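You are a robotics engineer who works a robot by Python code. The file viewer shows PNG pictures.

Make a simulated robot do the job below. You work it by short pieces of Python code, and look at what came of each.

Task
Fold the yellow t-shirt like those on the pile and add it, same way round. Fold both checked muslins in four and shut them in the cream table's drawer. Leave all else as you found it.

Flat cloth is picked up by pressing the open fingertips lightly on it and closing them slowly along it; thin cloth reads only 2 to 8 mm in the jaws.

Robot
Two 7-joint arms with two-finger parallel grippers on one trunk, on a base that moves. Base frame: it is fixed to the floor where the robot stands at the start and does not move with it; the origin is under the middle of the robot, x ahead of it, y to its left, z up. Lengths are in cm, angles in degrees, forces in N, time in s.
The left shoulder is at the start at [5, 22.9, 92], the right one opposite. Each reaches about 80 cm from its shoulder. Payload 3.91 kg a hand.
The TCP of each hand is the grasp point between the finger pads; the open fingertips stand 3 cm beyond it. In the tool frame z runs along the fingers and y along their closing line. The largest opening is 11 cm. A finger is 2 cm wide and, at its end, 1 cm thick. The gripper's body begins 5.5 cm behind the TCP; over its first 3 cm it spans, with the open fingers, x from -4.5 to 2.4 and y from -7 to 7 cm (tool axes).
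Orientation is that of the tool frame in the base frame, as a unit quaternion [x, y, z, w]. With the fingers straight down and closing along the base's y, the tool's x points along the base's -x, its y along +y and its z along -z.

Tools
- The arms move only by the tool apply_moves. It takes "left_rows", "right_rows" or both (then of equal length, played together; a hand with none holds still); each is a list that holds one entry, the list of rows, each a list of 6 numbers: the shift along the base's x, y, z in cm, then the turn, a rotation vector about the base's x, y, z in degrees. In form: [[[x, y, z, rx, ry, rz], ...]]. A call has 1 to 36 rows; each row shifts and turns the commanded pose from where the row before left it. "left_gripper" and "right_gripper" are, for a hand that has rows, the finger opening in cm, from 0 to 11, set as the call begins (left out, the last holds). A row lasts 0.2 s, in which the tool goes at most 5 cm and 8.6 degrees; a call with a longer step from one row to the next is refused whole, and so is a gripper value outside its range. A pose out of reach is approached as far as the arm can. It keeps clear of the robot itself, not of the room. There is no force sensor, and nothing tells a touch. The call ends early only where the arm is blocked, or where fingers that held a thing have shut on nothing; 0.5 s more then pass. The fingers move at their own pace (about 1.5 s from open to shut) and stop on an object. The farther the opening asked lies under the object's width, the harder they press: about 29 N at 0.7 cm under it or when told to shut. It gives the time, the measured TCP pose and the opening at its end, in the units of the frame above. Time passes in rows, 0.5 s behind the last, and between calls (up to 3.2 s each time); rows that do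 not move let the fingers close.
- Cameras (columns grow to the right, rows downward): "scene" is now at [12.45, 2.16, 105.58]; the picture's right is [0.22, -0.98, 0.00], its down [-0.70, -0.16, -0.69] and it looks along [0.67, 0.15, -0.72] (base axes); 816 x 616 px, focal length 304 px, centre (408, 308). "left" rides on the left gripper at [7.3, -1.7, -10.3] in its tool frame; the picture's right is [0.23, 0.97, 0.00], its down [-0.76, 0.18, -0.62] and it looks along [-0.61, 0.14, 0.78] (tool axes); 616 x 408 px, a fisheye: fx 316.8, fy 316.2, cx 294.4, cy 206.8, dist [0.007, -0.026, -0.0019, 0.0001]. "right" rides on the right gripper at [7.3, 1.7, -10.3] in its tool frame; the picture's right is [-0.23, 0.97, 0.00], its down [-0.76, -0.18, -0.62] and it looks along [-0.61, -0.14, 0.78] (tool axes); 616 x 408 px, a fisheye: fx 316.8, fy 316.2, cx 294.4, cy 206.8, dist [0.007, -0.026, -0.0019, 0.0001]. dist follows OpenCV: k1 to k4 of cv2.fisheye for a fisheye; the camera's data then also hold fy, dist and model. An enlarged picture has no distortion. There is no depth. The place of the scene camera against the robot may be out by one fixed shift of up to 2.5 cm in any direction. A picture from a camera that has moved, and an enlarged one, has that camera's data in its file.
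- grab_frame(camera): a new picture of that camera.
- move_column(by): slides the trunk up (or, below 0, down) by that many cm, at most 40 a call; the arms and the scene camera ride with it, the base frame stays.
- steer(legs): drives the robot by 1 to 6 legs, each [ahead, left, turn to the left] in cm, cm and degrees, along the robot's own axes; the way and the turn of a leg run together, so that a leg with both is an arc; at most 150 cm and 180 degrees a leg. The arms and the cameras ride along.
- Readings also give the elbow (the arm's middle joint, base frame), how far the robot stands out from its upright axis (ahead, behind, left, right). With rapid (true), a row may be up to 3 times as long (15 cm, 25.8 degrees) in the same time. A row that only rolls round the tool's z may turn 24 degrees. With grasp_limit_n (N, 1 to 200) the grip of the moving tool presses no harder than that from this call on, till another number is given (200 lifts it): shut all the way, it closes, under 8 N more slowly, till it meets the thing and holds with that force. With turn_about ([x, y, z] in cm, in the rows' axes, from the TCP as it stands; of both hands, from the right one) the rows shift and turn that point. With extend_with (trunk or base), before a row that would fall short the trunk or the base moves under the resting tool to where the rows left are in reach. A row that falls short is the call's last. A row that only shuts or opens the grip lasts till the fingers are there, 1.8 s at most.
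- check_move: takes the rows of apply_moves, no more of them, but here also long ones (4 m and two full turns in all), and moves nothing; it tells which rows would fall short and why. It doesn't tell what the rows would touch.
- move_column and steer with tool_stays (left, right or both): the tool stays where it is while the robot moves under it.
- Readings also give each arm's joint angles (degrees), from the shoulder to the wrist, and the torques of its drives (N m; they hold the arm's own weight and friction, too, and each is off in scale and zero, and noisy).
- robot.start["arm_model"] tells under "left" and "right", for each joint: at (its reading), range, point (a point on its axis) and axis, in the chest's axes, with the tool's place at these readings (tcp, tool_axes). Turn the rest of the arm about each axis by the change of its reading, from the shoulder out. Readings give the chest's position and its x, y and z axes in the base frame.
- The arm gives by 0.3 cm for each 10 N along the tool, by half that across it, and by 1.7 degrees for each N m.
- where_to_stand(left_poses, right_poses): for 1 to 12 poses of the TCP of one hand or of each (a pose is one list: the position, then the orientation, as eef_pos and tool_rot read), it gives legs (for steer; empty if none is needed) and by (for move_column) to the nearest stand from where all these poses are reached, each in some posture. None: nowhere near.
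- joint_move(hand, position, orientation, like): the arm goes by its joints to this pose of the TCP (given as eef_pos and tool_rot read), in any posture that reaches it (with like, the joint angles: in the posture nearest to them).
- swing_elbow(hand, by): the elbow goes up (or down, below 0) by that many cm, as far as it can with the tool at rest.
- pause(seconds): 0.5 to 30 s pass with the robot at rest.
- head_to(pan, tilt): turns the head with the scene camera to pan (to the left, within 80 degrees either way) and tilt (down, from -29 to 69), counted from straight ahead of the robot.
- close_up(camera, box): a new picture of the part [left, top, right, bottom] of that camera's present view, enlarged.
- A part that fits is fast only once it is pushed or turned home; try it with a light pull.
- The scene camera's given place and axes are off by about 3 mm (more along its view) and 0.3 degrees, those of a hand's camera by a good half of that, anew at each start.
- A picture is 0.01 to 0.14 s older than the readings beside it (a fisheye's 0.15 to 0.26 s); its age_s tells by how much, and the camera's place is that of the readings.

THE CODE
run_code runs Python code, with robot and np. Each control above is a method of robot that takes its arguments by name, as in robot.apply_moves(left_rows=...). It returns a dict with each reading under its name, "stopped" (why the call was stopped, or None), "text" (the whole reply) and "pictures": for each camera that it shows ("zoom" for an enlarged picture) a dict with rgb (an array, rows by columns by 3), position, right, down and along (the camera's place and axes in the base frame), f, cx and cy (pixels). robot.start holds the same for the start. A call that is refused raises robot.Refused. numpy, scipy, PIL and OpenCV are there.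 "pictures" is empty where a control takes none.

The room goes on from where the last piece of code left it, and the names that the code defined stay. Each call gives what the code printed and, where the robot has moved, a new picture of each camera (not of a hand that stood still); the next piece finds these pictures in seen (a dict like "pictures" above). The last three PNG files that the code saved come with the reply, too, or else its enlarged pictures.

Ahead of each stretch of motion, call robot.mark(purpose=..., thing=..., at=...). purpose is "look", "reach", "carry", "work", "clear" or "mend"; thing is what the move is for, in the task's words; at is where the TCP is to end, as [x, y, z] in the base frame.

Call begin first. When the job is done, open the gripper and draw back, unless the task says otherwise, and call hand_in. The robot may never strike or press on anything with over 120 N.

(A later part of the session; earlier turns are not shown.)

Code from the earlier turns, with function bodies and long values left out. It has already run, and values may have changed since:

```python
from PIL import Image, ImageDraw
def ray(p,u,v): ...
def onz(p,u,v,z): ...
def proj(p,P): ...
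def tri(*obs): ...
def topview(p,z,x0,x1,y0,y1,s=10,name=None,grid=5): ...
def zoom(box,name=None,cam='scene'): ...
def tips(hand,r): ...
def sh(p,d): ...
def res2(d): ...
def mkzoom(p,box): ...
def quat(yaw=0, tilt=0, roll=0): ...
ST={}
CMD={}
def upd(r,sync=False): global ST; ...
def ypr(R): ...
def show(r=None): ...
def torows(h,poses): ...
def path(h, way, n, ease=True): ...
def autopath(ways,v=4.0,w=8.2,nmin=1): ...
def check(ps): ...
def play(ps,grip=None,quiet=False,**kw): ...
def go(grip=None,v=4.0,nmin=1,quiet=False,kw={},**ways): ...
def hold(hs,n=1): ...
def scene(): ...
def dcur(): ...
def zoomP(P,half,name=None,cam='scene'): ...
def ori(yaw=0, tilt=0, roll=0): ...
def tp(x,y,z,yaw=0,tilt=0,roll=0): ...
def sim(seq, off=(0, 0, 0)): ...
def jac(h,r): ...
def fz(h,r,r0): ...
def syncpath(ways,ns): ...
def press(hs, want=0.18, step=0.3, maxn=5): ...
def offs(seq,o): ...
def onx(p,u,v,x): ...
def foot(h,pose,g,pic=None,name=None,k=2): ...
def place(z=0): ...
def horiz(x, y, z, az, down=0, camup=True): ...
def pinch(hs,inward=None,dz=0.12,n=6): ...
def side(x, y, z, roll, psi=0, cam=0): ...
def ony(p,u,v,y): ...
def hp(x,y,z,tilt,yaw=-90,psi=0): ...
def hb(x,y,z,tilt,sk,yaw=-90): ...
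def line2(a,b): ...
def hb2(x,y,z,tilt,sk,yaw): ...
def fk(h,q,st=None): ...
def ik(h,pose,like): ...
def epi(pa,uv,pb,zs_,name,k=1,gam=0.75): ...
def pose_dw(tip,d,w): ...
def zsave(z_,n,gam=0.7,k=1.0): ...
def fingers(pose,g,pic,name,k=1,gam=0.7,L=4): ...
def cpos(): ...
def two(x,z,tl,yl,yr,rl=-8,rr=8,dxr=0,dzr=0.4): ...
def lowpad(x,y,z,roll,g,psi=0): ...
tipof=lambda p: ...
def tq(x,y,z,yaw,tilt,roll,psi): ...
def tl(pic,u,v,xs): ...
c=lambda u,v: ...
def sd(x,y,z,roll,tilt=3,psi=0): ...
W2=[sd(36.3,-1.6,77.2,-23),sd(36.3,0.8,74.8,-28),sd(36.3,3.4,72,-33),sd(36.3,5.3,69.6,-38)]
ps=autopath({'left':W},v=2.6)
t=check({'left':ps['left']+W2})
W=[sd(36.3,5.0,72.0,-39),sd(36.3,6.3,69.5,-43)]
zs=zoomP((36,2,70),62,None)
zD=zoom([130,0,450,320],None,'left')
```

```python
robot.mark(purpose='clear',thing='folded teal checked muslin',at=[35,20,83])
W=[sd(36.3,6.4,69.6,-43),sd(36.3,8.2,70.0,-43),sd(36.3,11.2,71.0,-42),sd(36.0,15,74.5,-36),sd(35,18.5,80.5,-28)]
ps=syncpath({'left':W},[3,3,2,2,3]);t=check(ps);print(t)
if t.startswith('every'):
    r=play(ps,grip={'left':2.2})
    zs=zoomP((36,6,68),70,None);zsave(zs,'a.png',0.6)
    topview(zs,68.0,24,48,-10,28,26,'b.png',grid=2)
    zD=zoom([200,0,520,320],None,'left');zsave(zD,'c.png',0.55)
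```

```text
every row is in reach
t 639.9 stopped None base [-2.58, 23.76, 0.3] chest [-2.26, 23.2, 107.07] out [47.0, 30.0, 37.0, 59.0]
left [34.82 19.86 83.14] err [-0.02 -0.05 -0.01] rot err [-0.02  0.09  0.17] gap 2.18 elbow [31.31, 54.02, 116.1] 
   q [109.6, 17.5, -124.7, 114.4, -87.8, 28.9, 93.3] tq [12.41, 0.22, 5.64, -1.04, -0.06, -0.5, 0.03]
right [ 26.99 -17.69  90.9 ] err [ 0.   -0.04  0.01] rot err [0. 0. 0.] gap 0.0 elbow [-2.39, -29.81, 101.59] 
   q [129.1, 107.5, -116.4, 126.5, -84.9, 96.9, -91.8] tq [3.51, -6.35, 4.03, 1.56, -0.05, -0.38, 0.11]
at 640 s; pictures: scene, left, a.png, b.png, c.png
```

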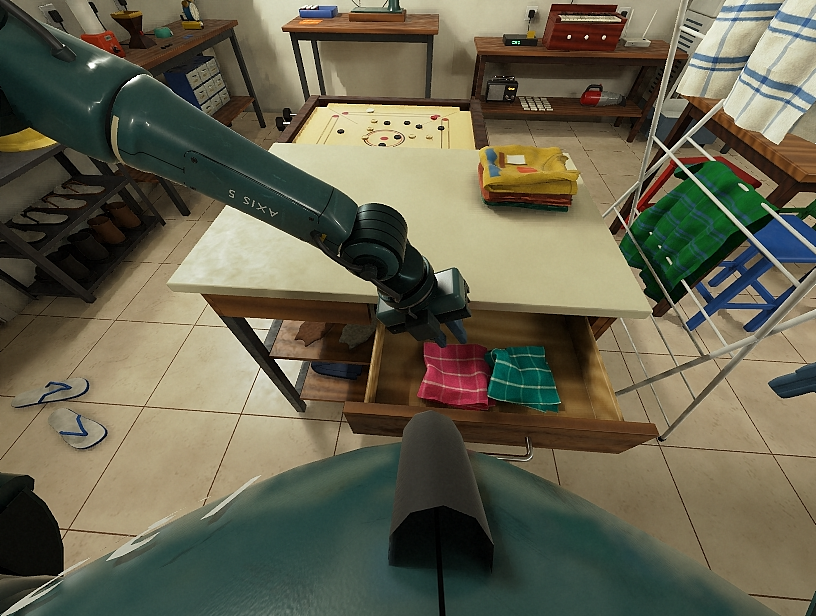

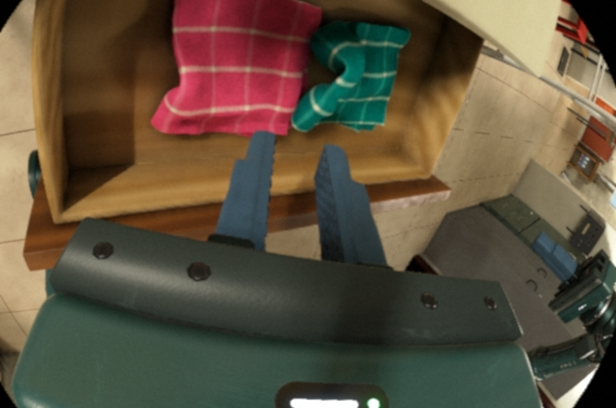

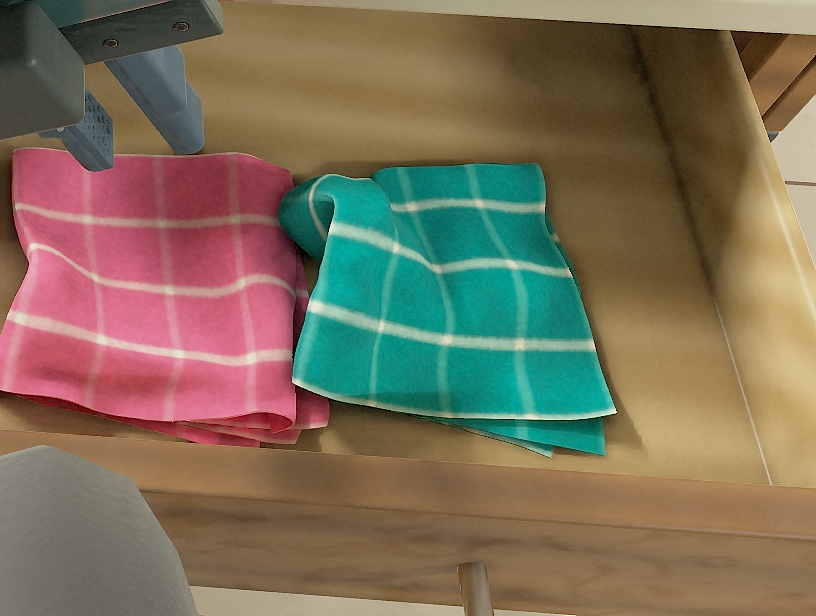

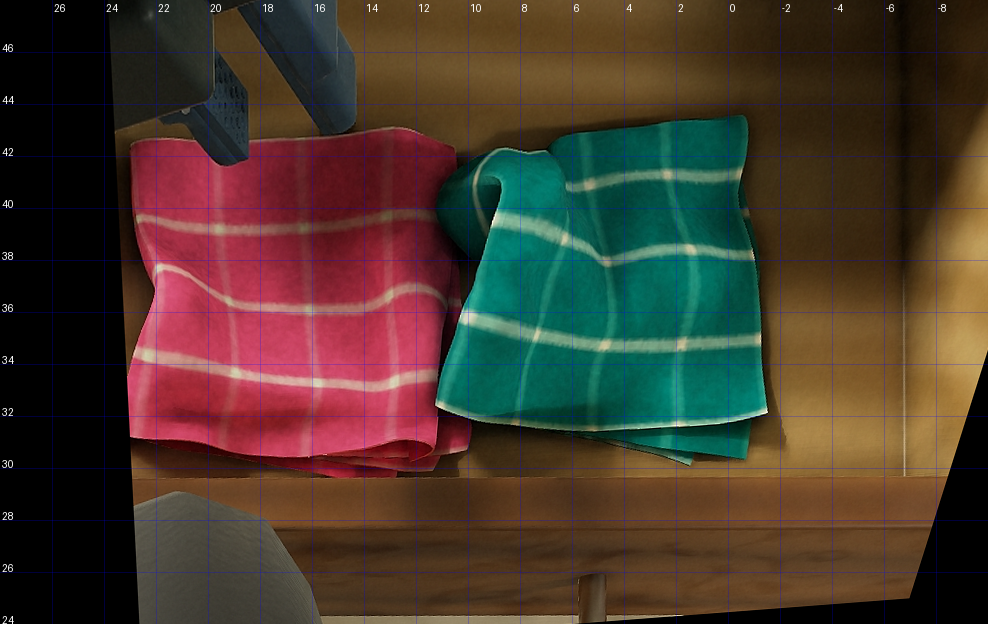

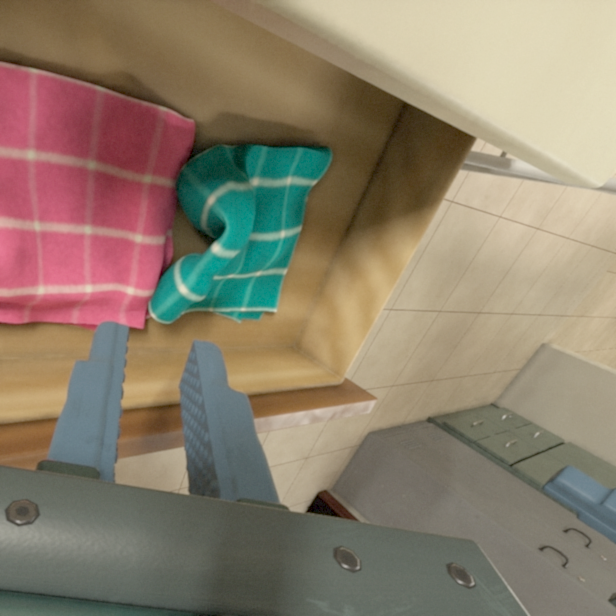

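```python
zs=zoomP((38,8,69),26,None);zsave(zs,'a.png',0.5,1.2)
zD=zoom([280,10,380,140],None,'left');zsave(zD,'c.png',0.5,1.4)
```

```text
at 640 s; pictures: a.png, c.png
```

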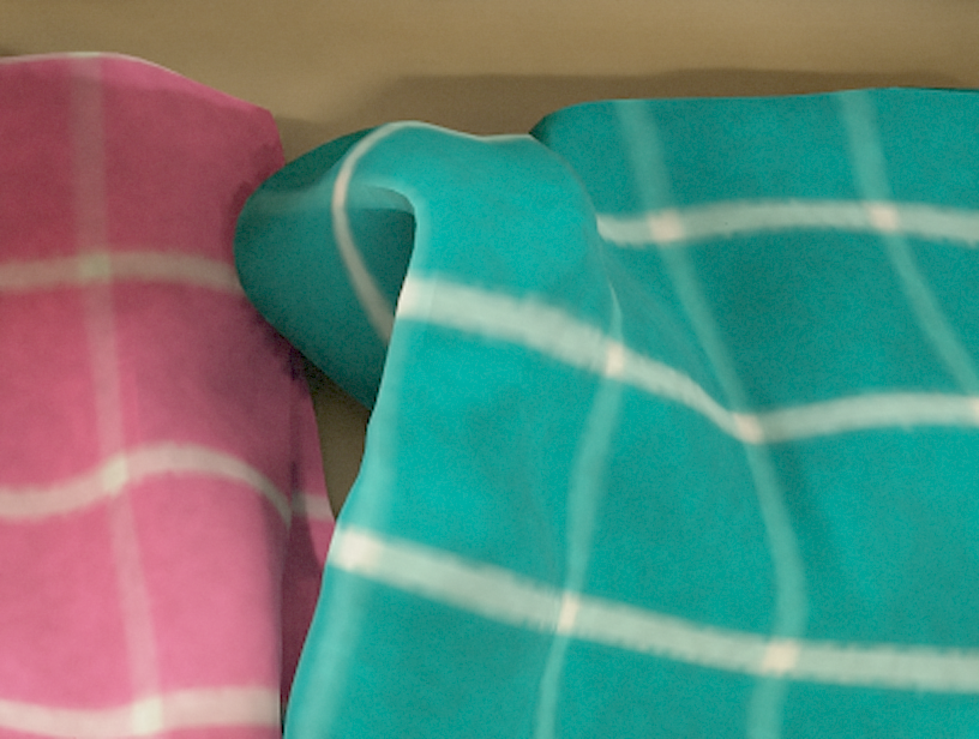

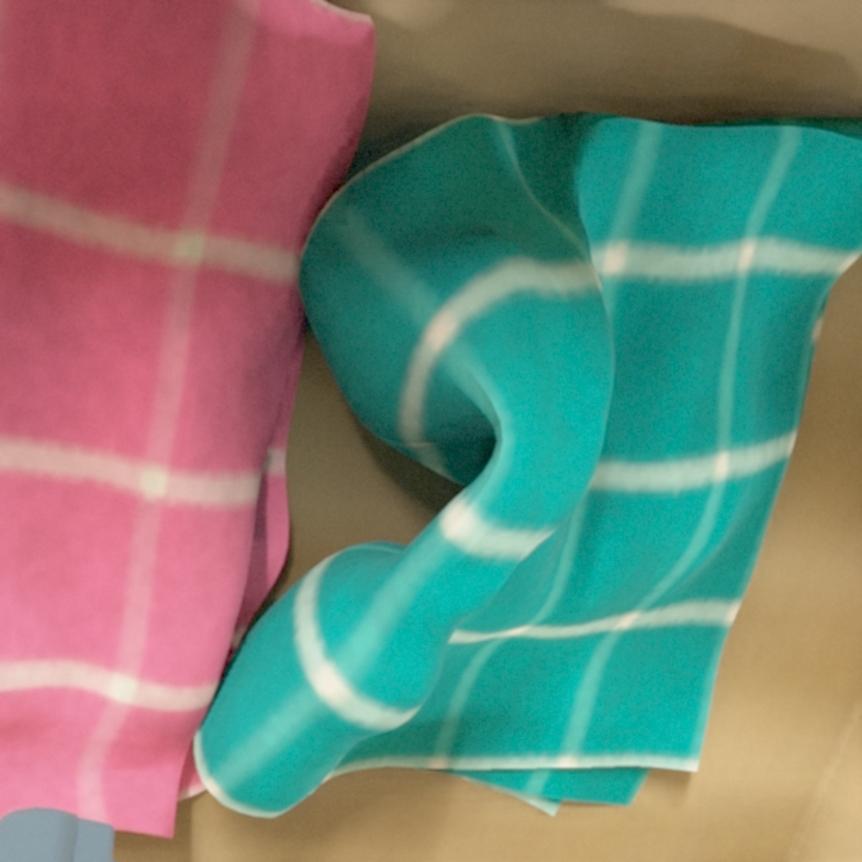

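```python
a=lambda u,v:(zs,u/1.2,v/1.2);c=lambda u,v:(zD,u/1.4,v/1.4)
for nm,o in [('s1',(a(357,548),c(335,688))),('s2',(a(412,292),c(458,520))),('s3',(a(342,195),c(440,335))),('far',(a(255,205),c(340,215))),('s3 low',(a(385,335),c(412,435))),('s2 f2',(a(745,428),c(575,478))),('s3 f2',(a(665,225),c(615,257))),('s3 f1',(a(883,215),c(748,255))),('s1 f2',(a(778,657),c(505,632))),('pink',(a(92,265),c(190,245)))]:
    X,e=tri(*o);print(nm,X.round(2),e)
```

```text
s1 [34.11 10.9  71.4 ] [0.06, 0.06]
s2 [37.03 10.24 72.4 ] [0.16, 0.16]
s3 [39.1  10.6  71.19] [0.1, 0.1]
far [40.08 11.24 69.05] [0.14, 0.14]
s3 low [37.61  9.98 70.33] [0.06, 0.06]
s2 f2 [37.19  5.24 69.07] [0.2, 0.2]
s3 f2 [40.39  5.66 68.67] [0.15, 0.15]
s3 f1 [40.88  2.63 68.46] [0.15, 0.15]
s1 f2 [34.33  5.1  68.49] [0.21, 0.21]
pink [39.26 13.35 68.67] [0.09, 0.09]
at 640 s; pictures: none, as the robot has not moved
```

```python
robot.mark(purpose='work',thing='folded teal checked muslin: lay it flat',at=[37.3,0,71.1])
W=[sd(36,11,78.5,-22),sd(37.2,4.2,73.5,-16),sd(37.4,3.0,69.3,-15)]
ps=autopath({'left':W},v=3.0);t=check({'left':ps['left']+[sd(37.4,3,68.0,-15),sd(37.6,-0.9,68.0,-15)]});print(len(ps['left']),t)
if t.startswith('every'):
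    play(ps,grip={'left':0},quiet=True)
    print(np.array(ST['left_eef_pos'])-CMD['left'][0])
    for z_ in (68.3,68.05,67.8):
        play({'left':[sd(37.4,3.0,z_,-15)]},quiet=True)
        e=ST['left_eef_pos'][2]-CMD['left'][0][2];print(z_,round(e,2),ST['left_joint torques'])
        if e>0.13: break
    zs=zoomP((36,6,68),70,None);zsave(zs,'a.png',0.6)
```

```text
10 every row is in reach
[-0.02 -0.03  0.07]
68.3 0.05 [12.54, -1.38, 5.38, -0.59, -0.21, -0.34, 0.07]
68.05 0.04 [13.1, -1.55, 5.53, -0.5, -0.15, -0.32, 0.04]
67.8 0.06 [12.88, -1.69, 5.39, -0.33, -0.13, -0.32, 0.01]
at 644 s; pictures: scene, left, a.png
```

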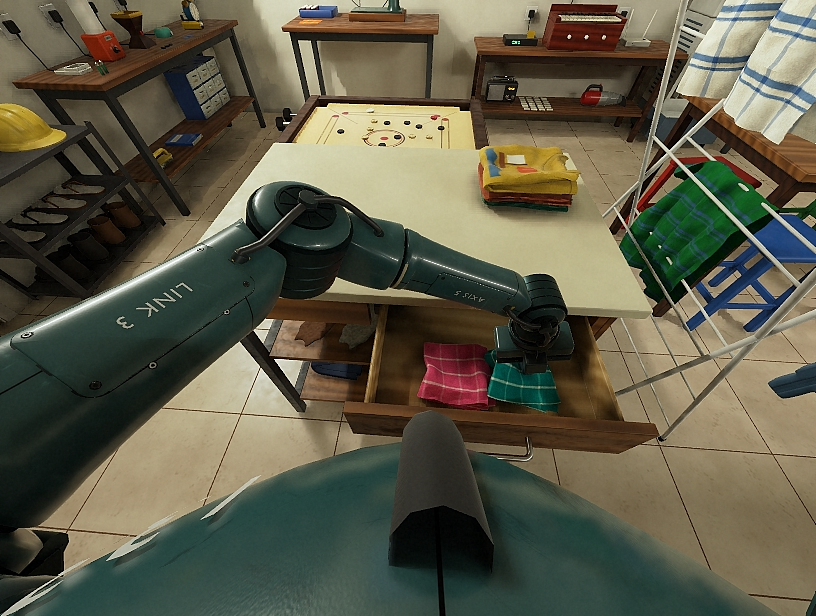

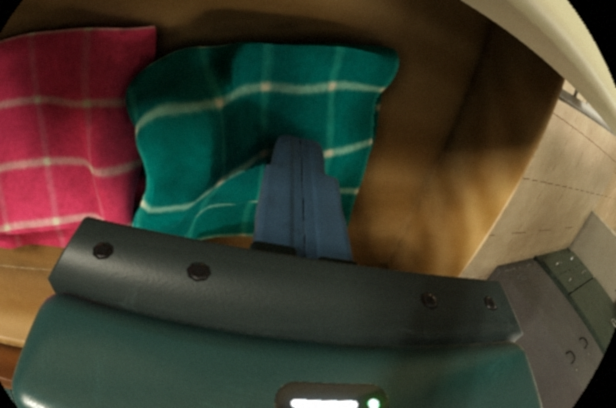

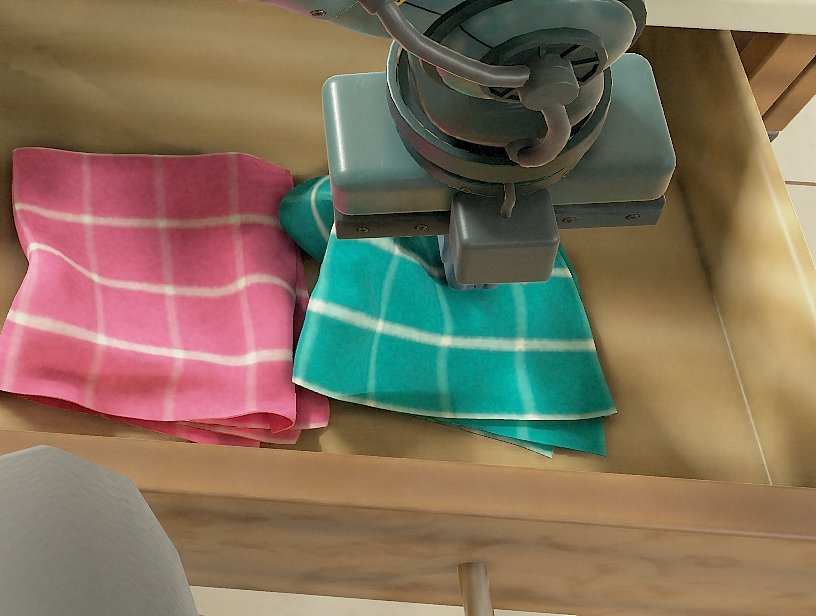

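```python
show()
```

```text
t 644.3 stopped None base [-2.57, 23.76, 0.3] chest [-2.26, 23.19, 107.06] out [49.0, 30.0, 30.0, 59.0]
left [37.22  3.76 70.75] err [-0.02 -0.02  0.06] rot err [ 0.06 -0.14 -0.14] gap 0.0 elbow [31.29, 35.39, 101.8] 
   q [81.4, -17.1, -116.6, 65.6, -89.5, 49.6, 85.1] tq [12.88, -1.69, 5.39, -0.33, -0.13, -0.32, 0.01]
right [ 26.98 -17.69  90.88] err [-0.01 -0.04 -0.01] rot err [0. 0. 0.] gap 0.0 elbow [-2.3, -29.79, 101.4] 
   q [129.9, 107.6, -117.0, 126.5, -85.0, 97.2, -91.8] tq [3.28, -6.1, 4.37, 1.37, 0.03, -0.4, 0.05]
at 644 s; pictures: none, as the robot has not moved
```

```python
p=scene(); Image.fromarray(p['rgb']).save('s.png')
z=zoomP([37,8,69],60); zsave(z,'z.png',0.75)
l=robot.grab_frame(camera='left')['pictures']['left']; zsave(l,'l.png',0.75,1.5)
print(tipof(CMD['left']))
```

```text
[37.4  3.  67.8]
at 644 s; pictures: s.png, z.png, l.png
```

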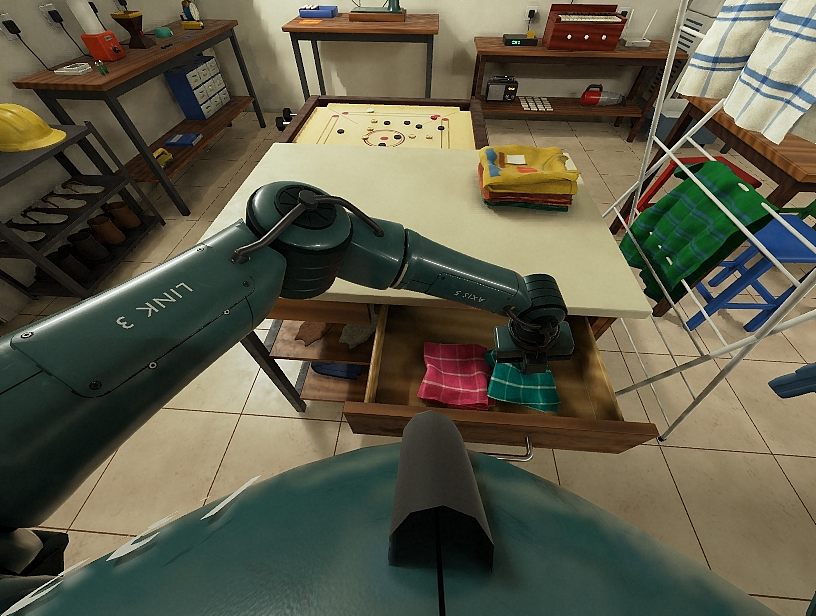

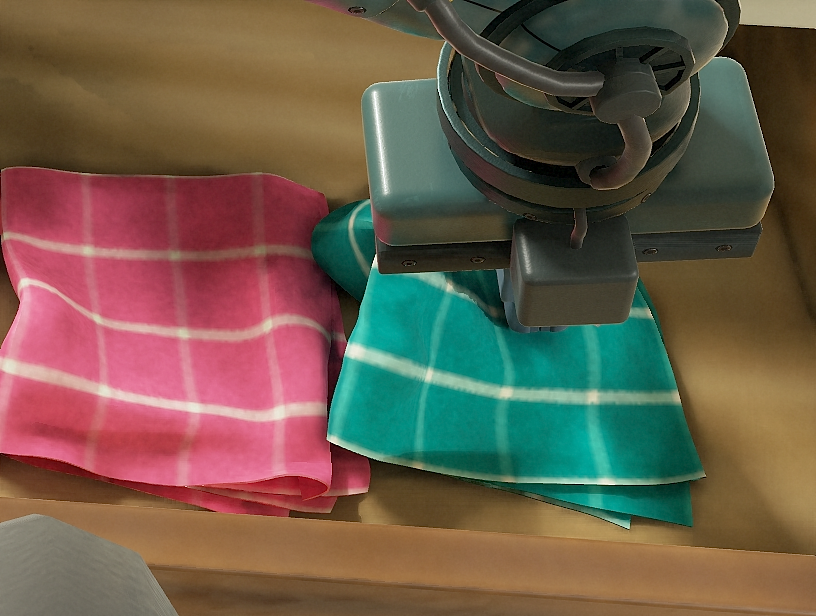

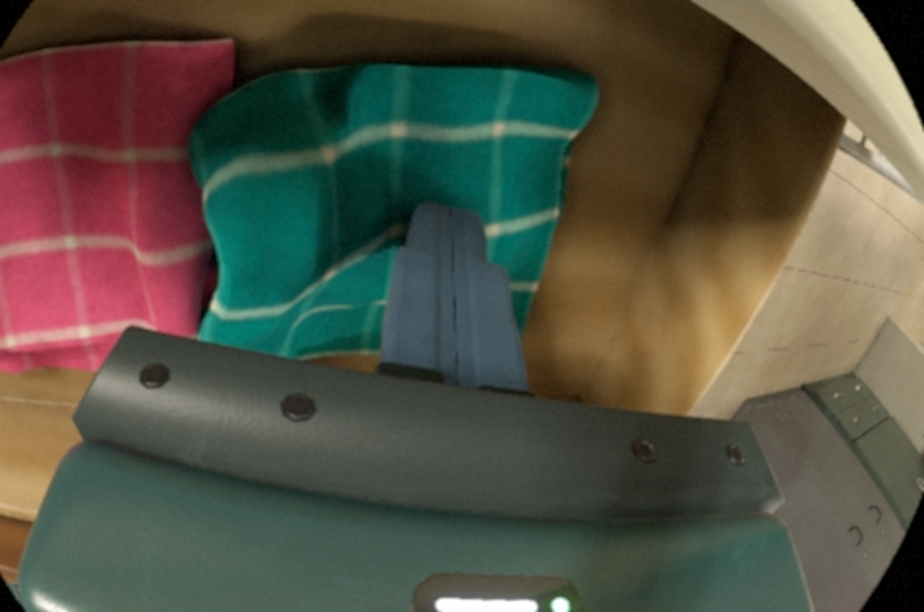

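```python
robot.mark(purpose='work',thing='teal checked muslin',at=[37.4,-0.2,70.3])
r=play({'left':[sd(37.4,3.0,67.5,-15)]})
```

```text
t 644.7 stopped None base [-2.57, 23.76, 0.3] chest [-2.26, 23.19, 107.06] out [49.0, 30.0, 30.0, 59.0]
left [37.24  3.77 70.43] err [-0.   -0.01  0.04] rot err [ 0.06 -0.03 -0.16] gap 0.0 elbow [31.3, 35.4, 101.6] 
   q [81.0, -17.2, -116.8, 65.2, -89.6, 49.4, 84.9] tq [12.9, -1.7, 5.77, -0.44, -0.14, -0.36, 0.07]
right [ 26.98 -17.69  90.88] err [-0.01 -0.04 -0.01] rot err [0. 0. 0.] gap 0.0 elbow [-2.3, -29.79, 101.4] 
   q [129.9, 107.6, -117.0, 126.5, -85.0, 97.2, -91.8] tq [3.44, -5.86, 4.26, 1.82, 0.03, -0.37, 0.04]
at 645 s; pictures: scene, left
```

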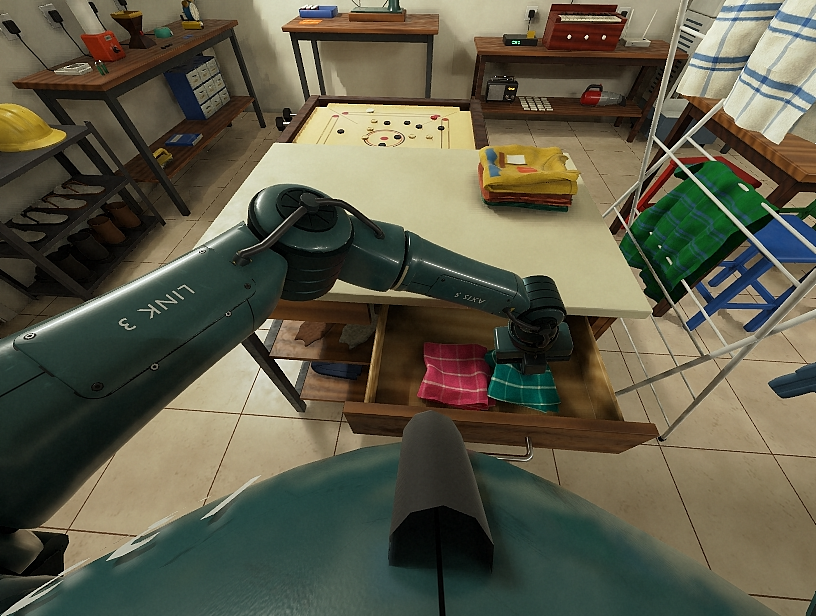

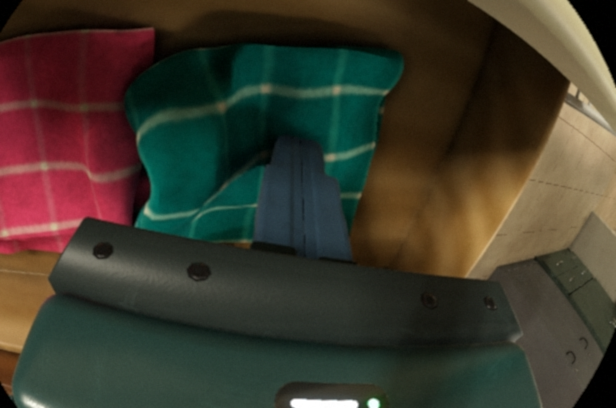

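```python
r=play({'left':[sd(37.4,3.0,67.2,-15)]})
```

```text
t 645.4 stopped None base [-2.57, 23.76, 0.3] chest [-2.26, 23.19, 107.06] out [49.0, 30.0, 30.0, 59.0]
left [37.2   3.75 70.14] err [-0.04 -0.03  0.05] rot err [ 0.06 -0.03 -0.16] gap 0.0 elbow [31.19, 35.29, 101.42] 
   q [80.6, -17.3, -117.0, 64.8, -89.7, 49.2, 84.7] tq [12.84, -1.59, 5.46, -0.57, -0.15, -0.32, 0.05]
right [ 26.98 -17.69  90.88] err [-0.01 -0.04 -0.01] rot err [0. 0. 0.] gap 0.0 elbow [-2.3, -29.79, 101.4] 
   q [129.9, 107.6, -117.0, 126.5, -85.0, 97.2, -91.8] tq [3.46, -6.14, 4.03, 1.78, 0.0, -0.38, 0.02]
at 645 s; pictures: scene, left
```

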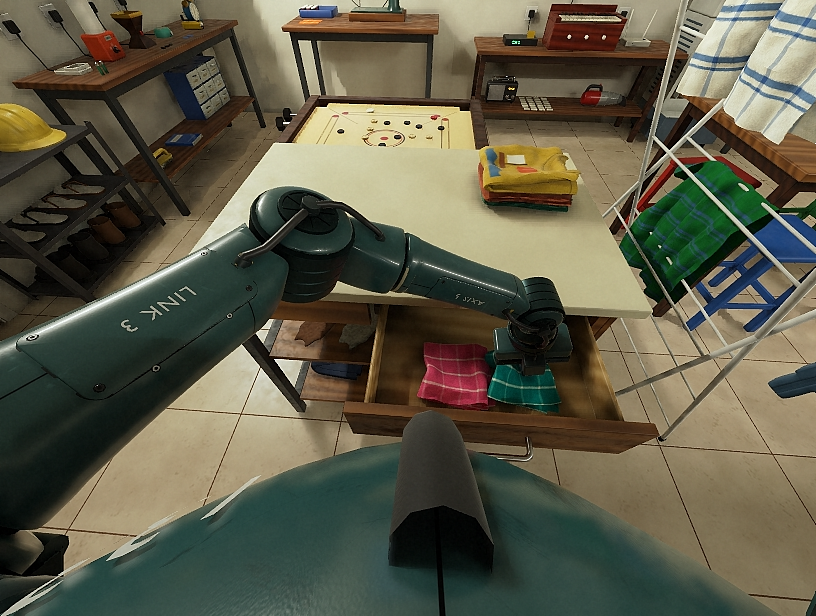

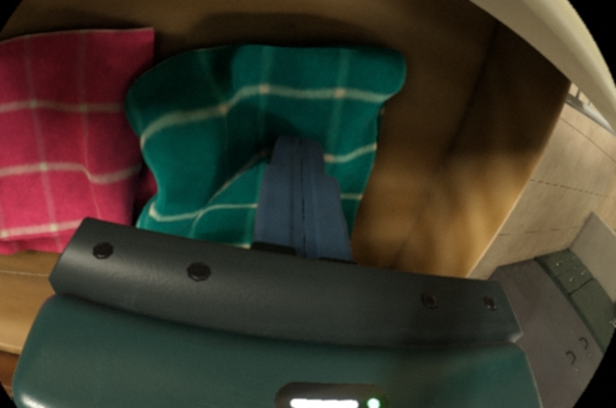

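```python
zs=zoomP([37,9,69],60); zsave(zs,'z.png',0.75)
zl=zoom([0,0,420,280],None,'left'); zsave(zl,'l.png',0.65)
print(zl['rgb'].shape)
```

```text
(616, 616, 3)
at 645 s; pictures: z.png, l.png
```

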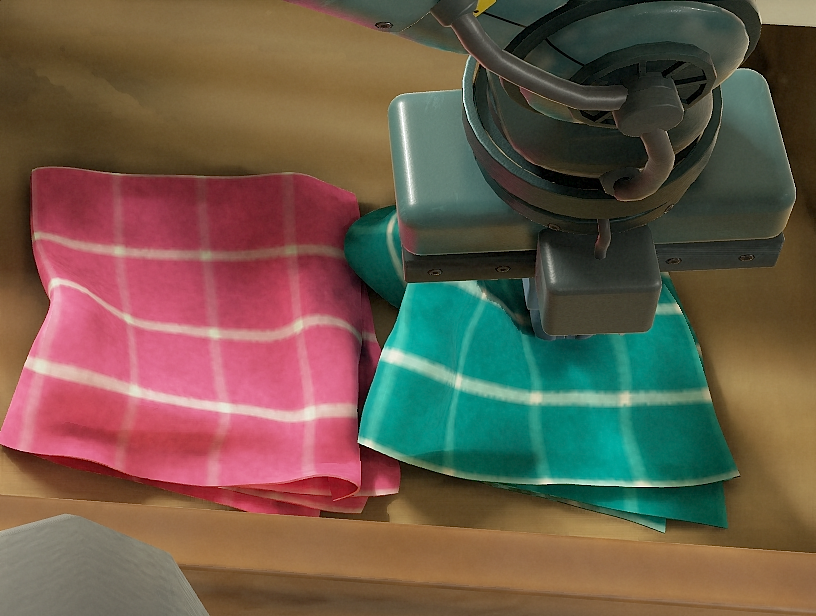

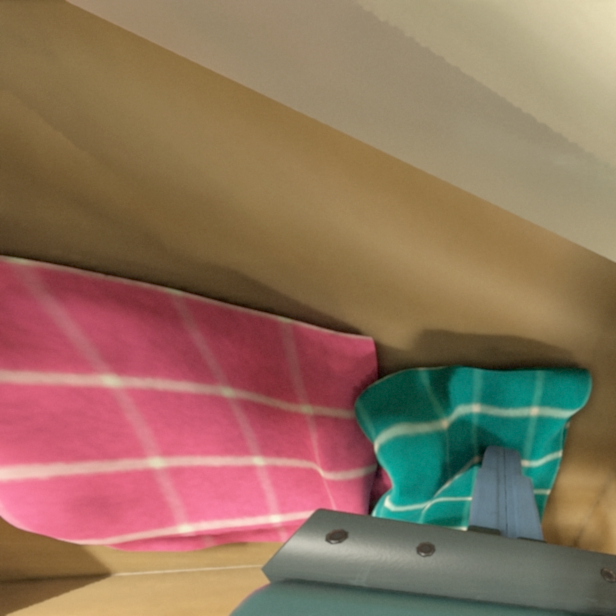

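```python
for a,b in [((120,250),(110,381)),((207,256),(227,392)),((293,253),(307,410)),((128,320),(155,463)),((215,334),(260,461)),((135,391),(184,528)),((224,408),(277,521)),((358,196),(374,339)),((200,177),(178,293)),((288,173),(286,321)),((118,174),(27,263))]:
    print(tri((zs,*a),(zl,*b)))
```

```text
(array([39.41, 19.16, 66.99]), [0.4, 0.4])
(array([39.52, 15.84, 66.92]), [0.36, 0.36])
(array([39.47, 12.76, 67.84]), [0.29, 0.29])
(array([36.27, 18.89, 67.63]), [0.35, 0.35])
(array([36.3 , 15.61, 67.02]), [0.35, 0.35])
(array([33.19, 18.7 , 68.49]), [0.33, 0.33])
(array([33.07, 15.46, 67.91]), [0.38, 0.38])
(array([42.6 ,  9.98, 67.17]), [0.24, 0.24])
(array([42.8 , 16.03, 67.07]), [0.45, 0.45])
(array([42.74, 12.75, 68.04]), [0.39, 0.39])
(array([42.69, 19.28, 66.99]), [0.45, 0.45])
at 645 s; pictures: none, as the robot has not moved
```

```python
r=play({'left':[sd(37.4,3.0,66.85,-15)]})
```

```text
t 646.1 stopped None base [-2.57, 23.76, 0.3] chest [-2.27, 23.19, 107.23] out [49.0, 30.0, 30.0, 59.0]
left [37.23  3.74 69.83] err [-0.01 -0.04  0.09] rot err [ 0.06 -0.03 -0.16] gap 0.0 elbow [31.1, 35.4, 100.8] 
   q [79.0, -17.1, -116.0, 64.1, -91.6, 49.9, 84.4] tq [12.07, -1.37, 5.23, -0.28, -0.19, -0.21, 0.03]
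right [ 26.98 -17.68  90.9 ] err [-0.01 -0.03  0.01] rot err [0. 0. 0.] gap 0.0 elbow [-2.4, -29.79, 101.6] 
   q [129.8, 107.7, -117.3, 126.6, -85.2, 96.9, -91.9] tq [2.96, -5.67, 3.93, 1.82, -0.11, -0.45, 0.08]
at 646 s; pictures: scene, left
```

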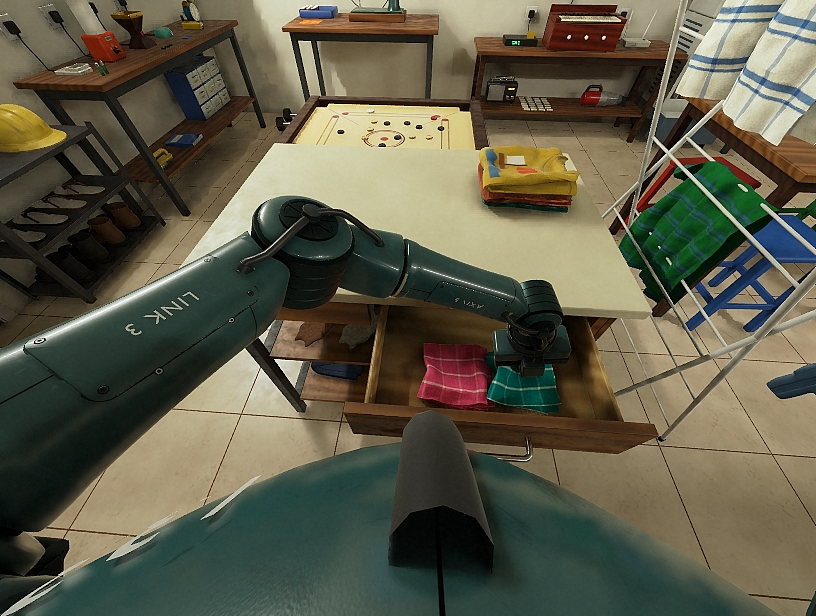

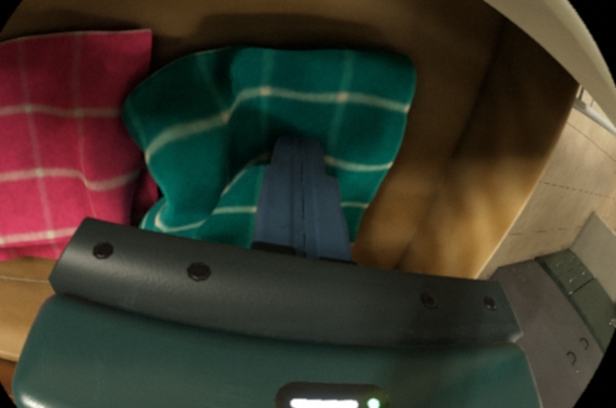

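```python
ps=autopath({'left':[sd(37.6,-0.8,66.8,-15)]},v=0.6)
print(len(ps['left']),check(ps))
r=play(ps)
zs=zoomP([37,6,69],60); zsave(zs,'z.png',0.75)
```

```text
8 every row is in reach
t 648.3 stopped None base [-2.57, 23.76, 0.3] chest [-2.26, 23.19, 107.13] out [49.0, 30.0, 30.0, 59.0]
left [37.47 -0.02 69.75] err [0.03 0.   0.06] rot err [ 0.17 -0.03 -0.16] gap 0.0 elbow [28.79, 32.2, 97.91] 
   q [71.9, -23.4, -108.5, 51.5, -96.4, 56.1, 78.5] tq [11.84, -2.81, 4.46, 0.54, -0.21, -0.38, 0.02]
right [ 26.98 -17.69  90.9 ] err [-0.01 -0.04  0.01] rot err [0. 0. 0.] gap 0.0 elbow [-2.31, -29.8, 101.48] 
   q [129.8, 107.7, -117.1, 126.6, -85.1, 97.1, -91.9] tq [2.62, -6.73, 4.21, 1.31, -0.04, -0.46, 0.1]
at 648 s; pictures: scene, left, z.png
```

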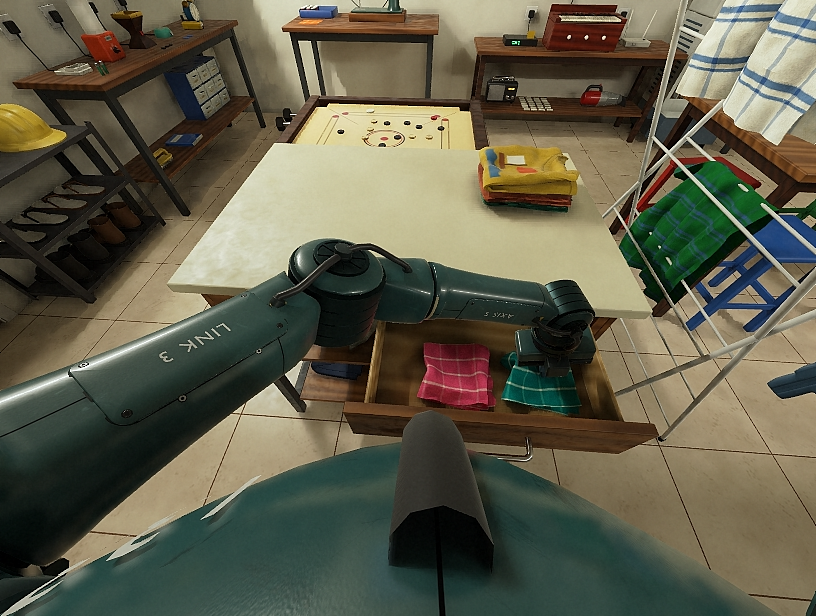

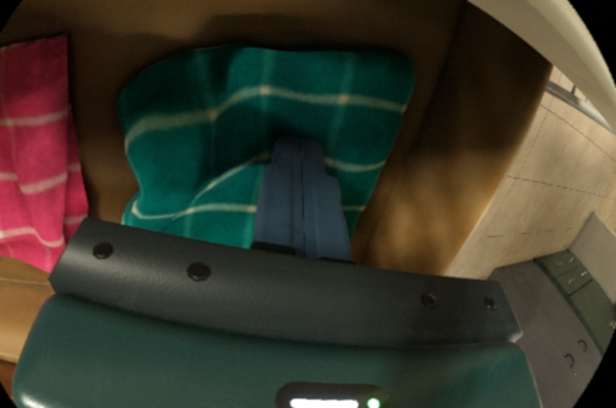

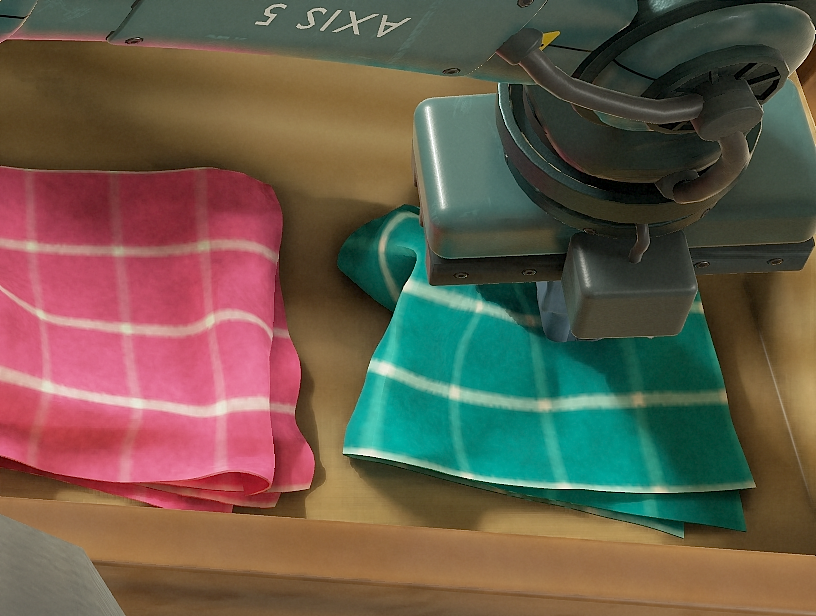

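```python
robot.mark(purpose='reach',thing='teal checked muslin',at=[37,3.5,78])
ps=autopath({'left':[sd(37.5,-0.5,70,-15),sd(37.2,2.5,75.5,-12)]},v=2.0)
print(len(ps['left']),check(ps))
r=play(ps)
zs=zoomP([37,3,69],45); zsave(zs,'z.png',0.75)
l=robot.grab_frame(camera='left')['pictures']['left']; zl=zoomP([37,3,68],120,None,'left'); zsave(zl,'l.png',0.65,1.3)
```

```text
6 every row is in reach
t 649.9 stopped None base [-2.58, 23.76, 0.3] chest [-2.26, 23.18, 107.13] out [49.0, 30.0, 30.0, 59.0]
left [37.04  3.1  78.49] err [-0.   -0.02  0.06] rot err [ 0.17 -0.12 -0.07] gap 0.0 elbow [31.81, 35.98, 103.8] 
   q [84.3, -15.8, -103.3, 69.3, -93.5, 65.2, 86.6] tq [13.04, -1.0, 6.3, -0.25, -0.03, -0.11, 0.04]
right [ 26.98 -17.7   90.88] err [-0.01 -0.05 -0.01] rot err [0. 0. 0.] gap 0.0 elbow [-2.31, -29.8, 101.48] 
   q [129.8, 107.7, -117.2, 126.6, -85.1, 97.1, -91.9] tq [3.93, -6.06, 3.98, 1.98, 0.06, -0.31, 0.04]
at 650 s; pictures: scene, left, z.png, l.png
```

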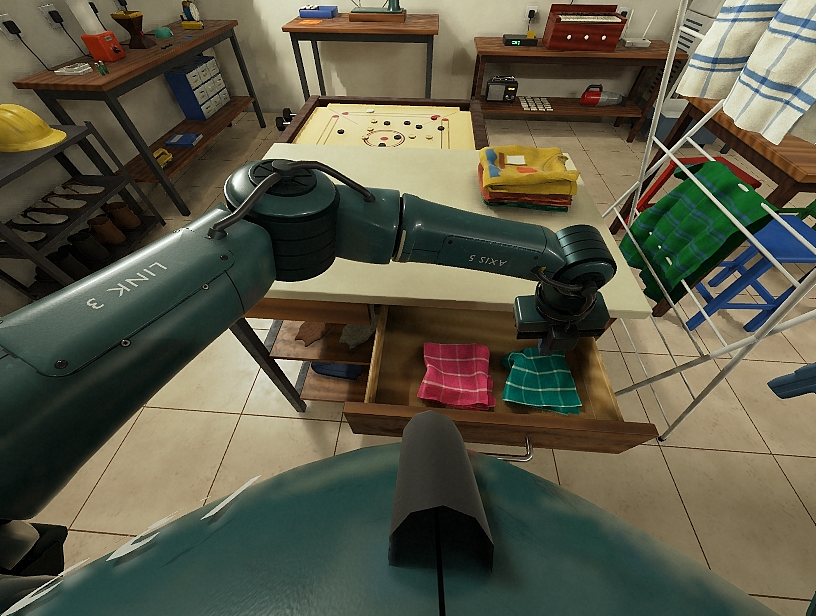

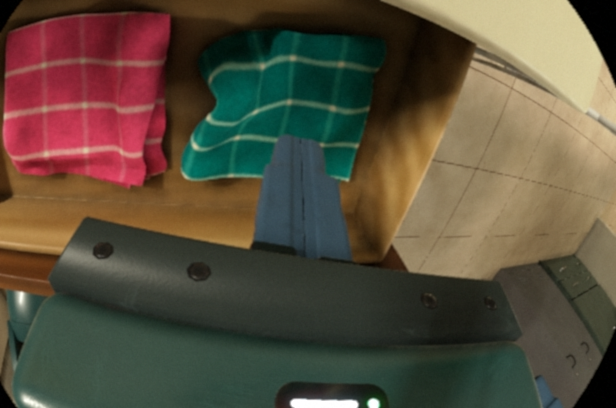

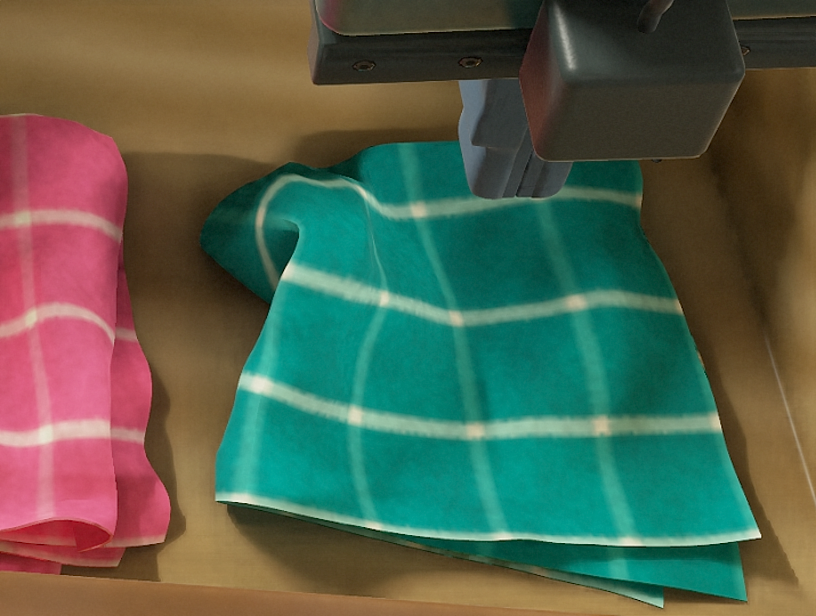

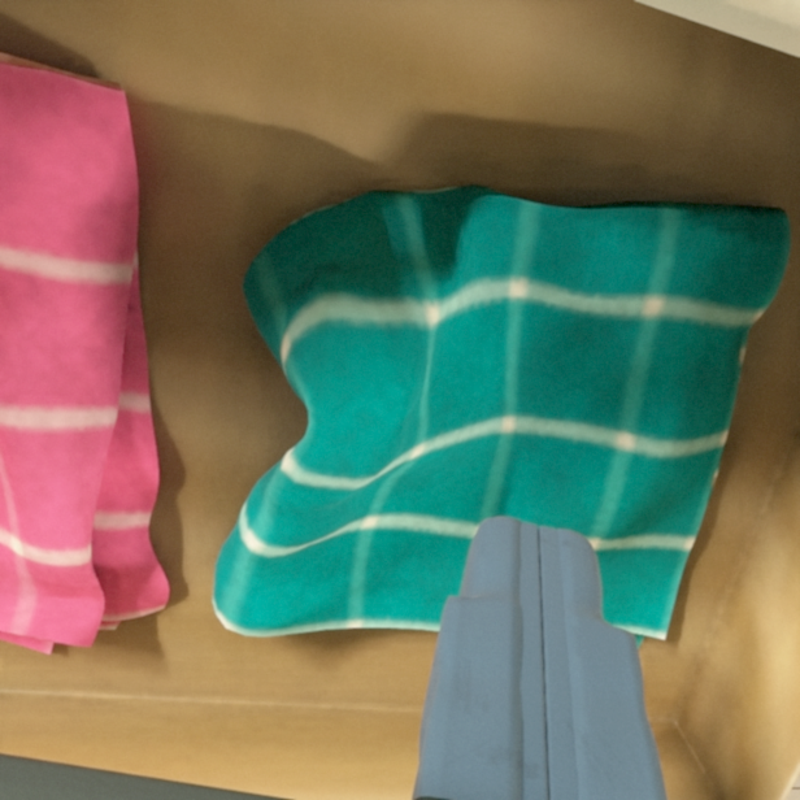

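```python
k=1.3
for nm,a,b in [('r1a',(290,180),(340,303)),('r1b',(365,192),(433,314)),('r1c',(417,209),(519,287)),('r1e',(640,200),(765,315)),
 ('r2a',(292,270),(290,462)),('r2b',(384,298),(416,452)),('r2c',(457,319),(510,424)),('r2d',(574,302),(625,439)),('r2e',(680,308),(725,437)),
 ('r3a',(258,384),(255,540)),('r3b',(356,415),(371,522)),('r3d',(601,426),(596,545)),('r3e',(718,421),(692,542)),
 ('ha',(230,499),(225,620)),('hb',(376,526),(355,627)),('he',(760,538),(665,636)),('loop',(200,240),(244,280)),('neck',(299,227),(308,415))]:
    X,e=tri((zs,*a),(zl,b[0]/k,b[1]/k)); print(nm,X,e)
```

```text
r1a [40.07  5.99 70.3 ] [0.23, 0.23]
r1b [40.1   3.97 69.96] [0.13, 0.13]
r1c [40.69  1.88 68.22] [0.17, 0.17]
r1e [41.27 -4.21 68.63] [0.13, 0.13]
r2a [36.93  6.66 71.09] [0.14, 0.14]
r2b [37.05  3.85 69.71] [0.15, 0.15]
r2c [37.5   1.29 67.96] [0.14, 0.14]
r2d [37.83 -1.56 68.79] [0.11, 0.11]
r2e [38.16 -4.62 68.27] [0.07, 0.07]
r3a [34.34  7.4  69.61] [0.23, 0.23]
r3b [34.42  4.48 68.05] [0.17, 0.17]
r3d [34.59 -1.85 68.19] [0.17, 0.17]
r3e [35.   -4.89 68.11] [0.08, 0.08]
ha [31.52  8.15 68.75] [0.31, 0.31]
hb [31.32  4.57 68.35] [0.15, 0.15]
he [31.83 -5.08 68.25] [0.1, 0.1]
loop [39.58  7.87 67.51] [0.18, 0.18]
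neck [38.06  6.39 71.36] [0.15, 0.15]
at 650 s; pictures: none, as the robot has not moved
```

```python
zs=zoomP([39,5.5,69],24); zsave(zs,'z.png',0.6)
zl=zoomP([39,5.5,69],55,None,'left'); zsave(zl,'l.png',0.55,1.3)
rr=robot.grab_frame(camera='right')['pictures']['right']; zsave(rr,'r.png',0.7,1.4)
print(proj(rr,np.array([39,5.5,69.])))
```

```text
[416.16 -65.29]
at 650 s; pictures: z.png, l.png, r.png
```

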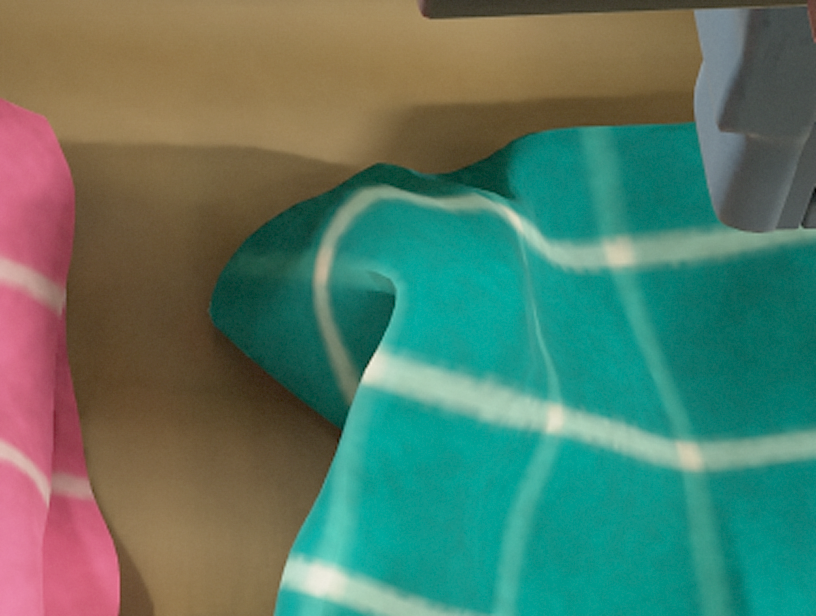

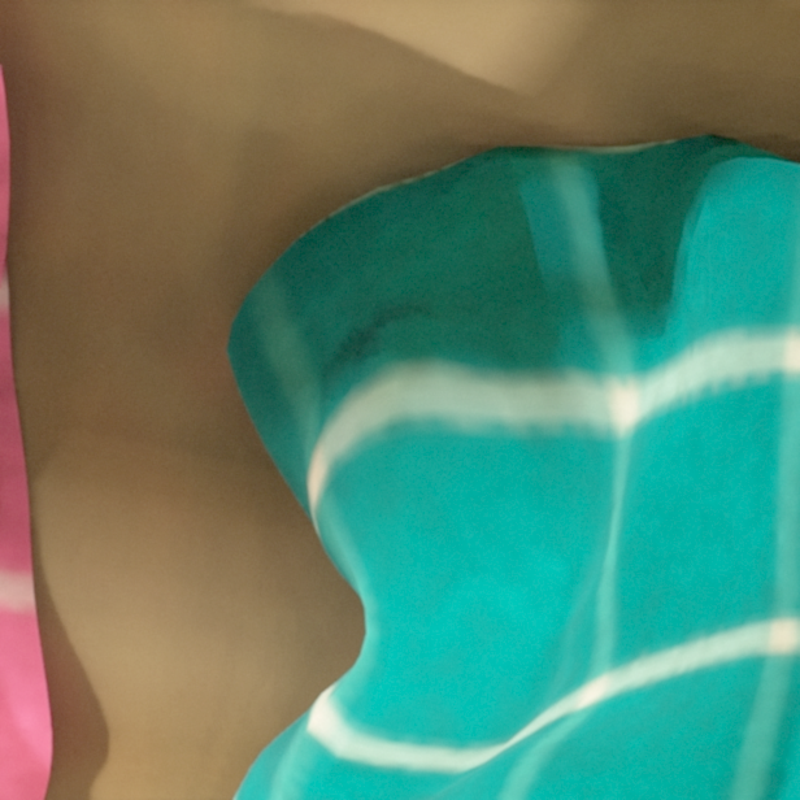

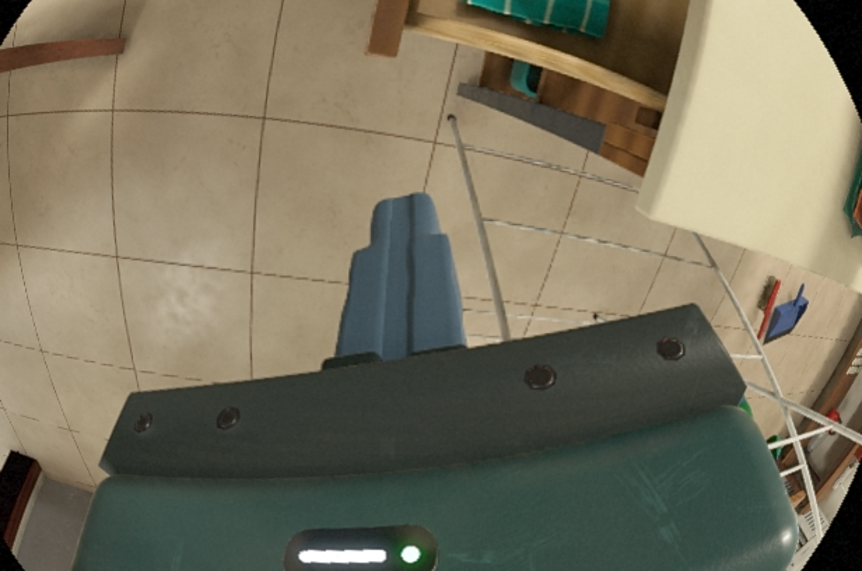

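```python
k=1.3
for nm,a,b in [('r1a',(322,280),(318,490)),('c0end',(235,265),(268,295)),('r2a',(372,370),(322,718)),('r1b',(513,215),(624,408)),('r1c',(620,252),(798,348)),('r2b',(555,418),(593,692)),('r2c',(690,456),(787,636)),('tip',(210,312),(228,352)),('r1top',(380,192),(430,390)),('far',(380,165),(490,150))]:
    X,e=tri((zs,*a),(zl,b[0]/k,b[1]/k)); print(nm,X,e)
for b in [(228,352),(310,235),(400,185),(495,148),(570,152),(715,135),(790,160)]:
    print(b,[np.round(onz(zl,b[0]/k,b[1]/k,zz),1) for zz in (67,68,69)])
```

```text
r1a [38.81  6.92 69.98] [0.2, 0.2]
c0end [40.11  7.52 67.93] [0.21, 0.21]
r2a [36.87  6.75 71.01] [0.19, 0.19]
r1b [40.1   4.04 70.03] [0.18, 0.18]
r1c [40.67  1.9  68.22] [0.11, 0.11]
r2b [37.06  3.83 69.67] [0.16, 0.16]
r2c [37.5   1.31 67.98] [0.16, 0.16]
tip [39.44  7.9  67.65] [0.2, 0.2]
r1top [40.04  6.01 70.47] [0.25, 0.25]
far [41.84  5.36 68.32] [0.08, 0.08]
(228, 352) [array([39.2,  7.7, 67. ]), array([39.4,  7.7, 68. ]), array([39.6,  7.7, 69. ])]
(310, 235) [array([40.5,  7. , 67. ]), array([40.7,  6.9, 68. ]), array([40.8,  6.9, 69. ])]
(400, 185) [array([41.2,  6.1, 67. ]), array([41.3,  6.1, 68. ]), array([41.4,  6.1, 69. ])]
(495, 148) [array([41.7,  5.1, 67. ]), array([41.8,  5.2, 68. ]), array([41.9,  5.3, 69. ])]
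(570, 152) [array([41.8,  4.4, 67. ]), array([41.9,  4.5, 68. ]), array([42. ,  4.6, 69. ])]
(715, 135) [array([42.3,  2.9, 67. ]), array([42.4,  3. , 68. ]), array([42.4,  3.2, 69. ])]
(790, 160) [array([42.3,  2. , 67. ]), array([42.3,  2.2, 68. ]), array([42.4,  2.4, 69. ])]
at 650 s; pictures: none, as the robot has not moved
```

```python
robot.mark(purpose='work',thing='teal checked muslin',at=[37.4,5.8,70.2])
ps=autopath({'left':[sd(38.1,5.2,73.3,-10,8),sd(37.9,5.3,69.2,-10,8)]},v=1.2)
print(len(ps['left']),check(ps))
r=play(ps)
zs=zoomP([38,5,69],40); zsave(zs,'z.png',0.7)
zl=zoomP([39,5,68],110,None,'left'); zsave(zl,'l.png',0.6,1.3)
```

```text
8 every row is in reach
t 652.0 stopped None base [-2.57, 23.76, 0.3] chest [-2.26, 23.19, 107.13] out [48.0, 30.0, 30.0, 59.0]
left [37.51  5.74 72.14] err [ 0.03 -0.08  0.01] rot err [-0.01  0.18  0.09] gap 0.0 elbow [31.7, 37.0, 101.29] 
   q [80.0, -13.9, -110.9, 71.5, -102.3, 59.5, 92.1] tq [13.35, -1.28, 5.94, 0.73, -0.27, -0.17, 0.1]
right [ 26.98 -17.69  90.88] err [-0.01 -0.04 -0.01] rot err [0. 0. 0.] gap 0.0 elbow [-2.31, -29.8, 101.48] 
   q [129.8, 107.7, -117.2, 126.6, -85.1, 97.1, -91.9] tq [3.73, -6.0, 4.12, 1.48, 0.04, -0.4, 0.02]
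at 652 s; pictures: scene, left, z.png, l.png
```

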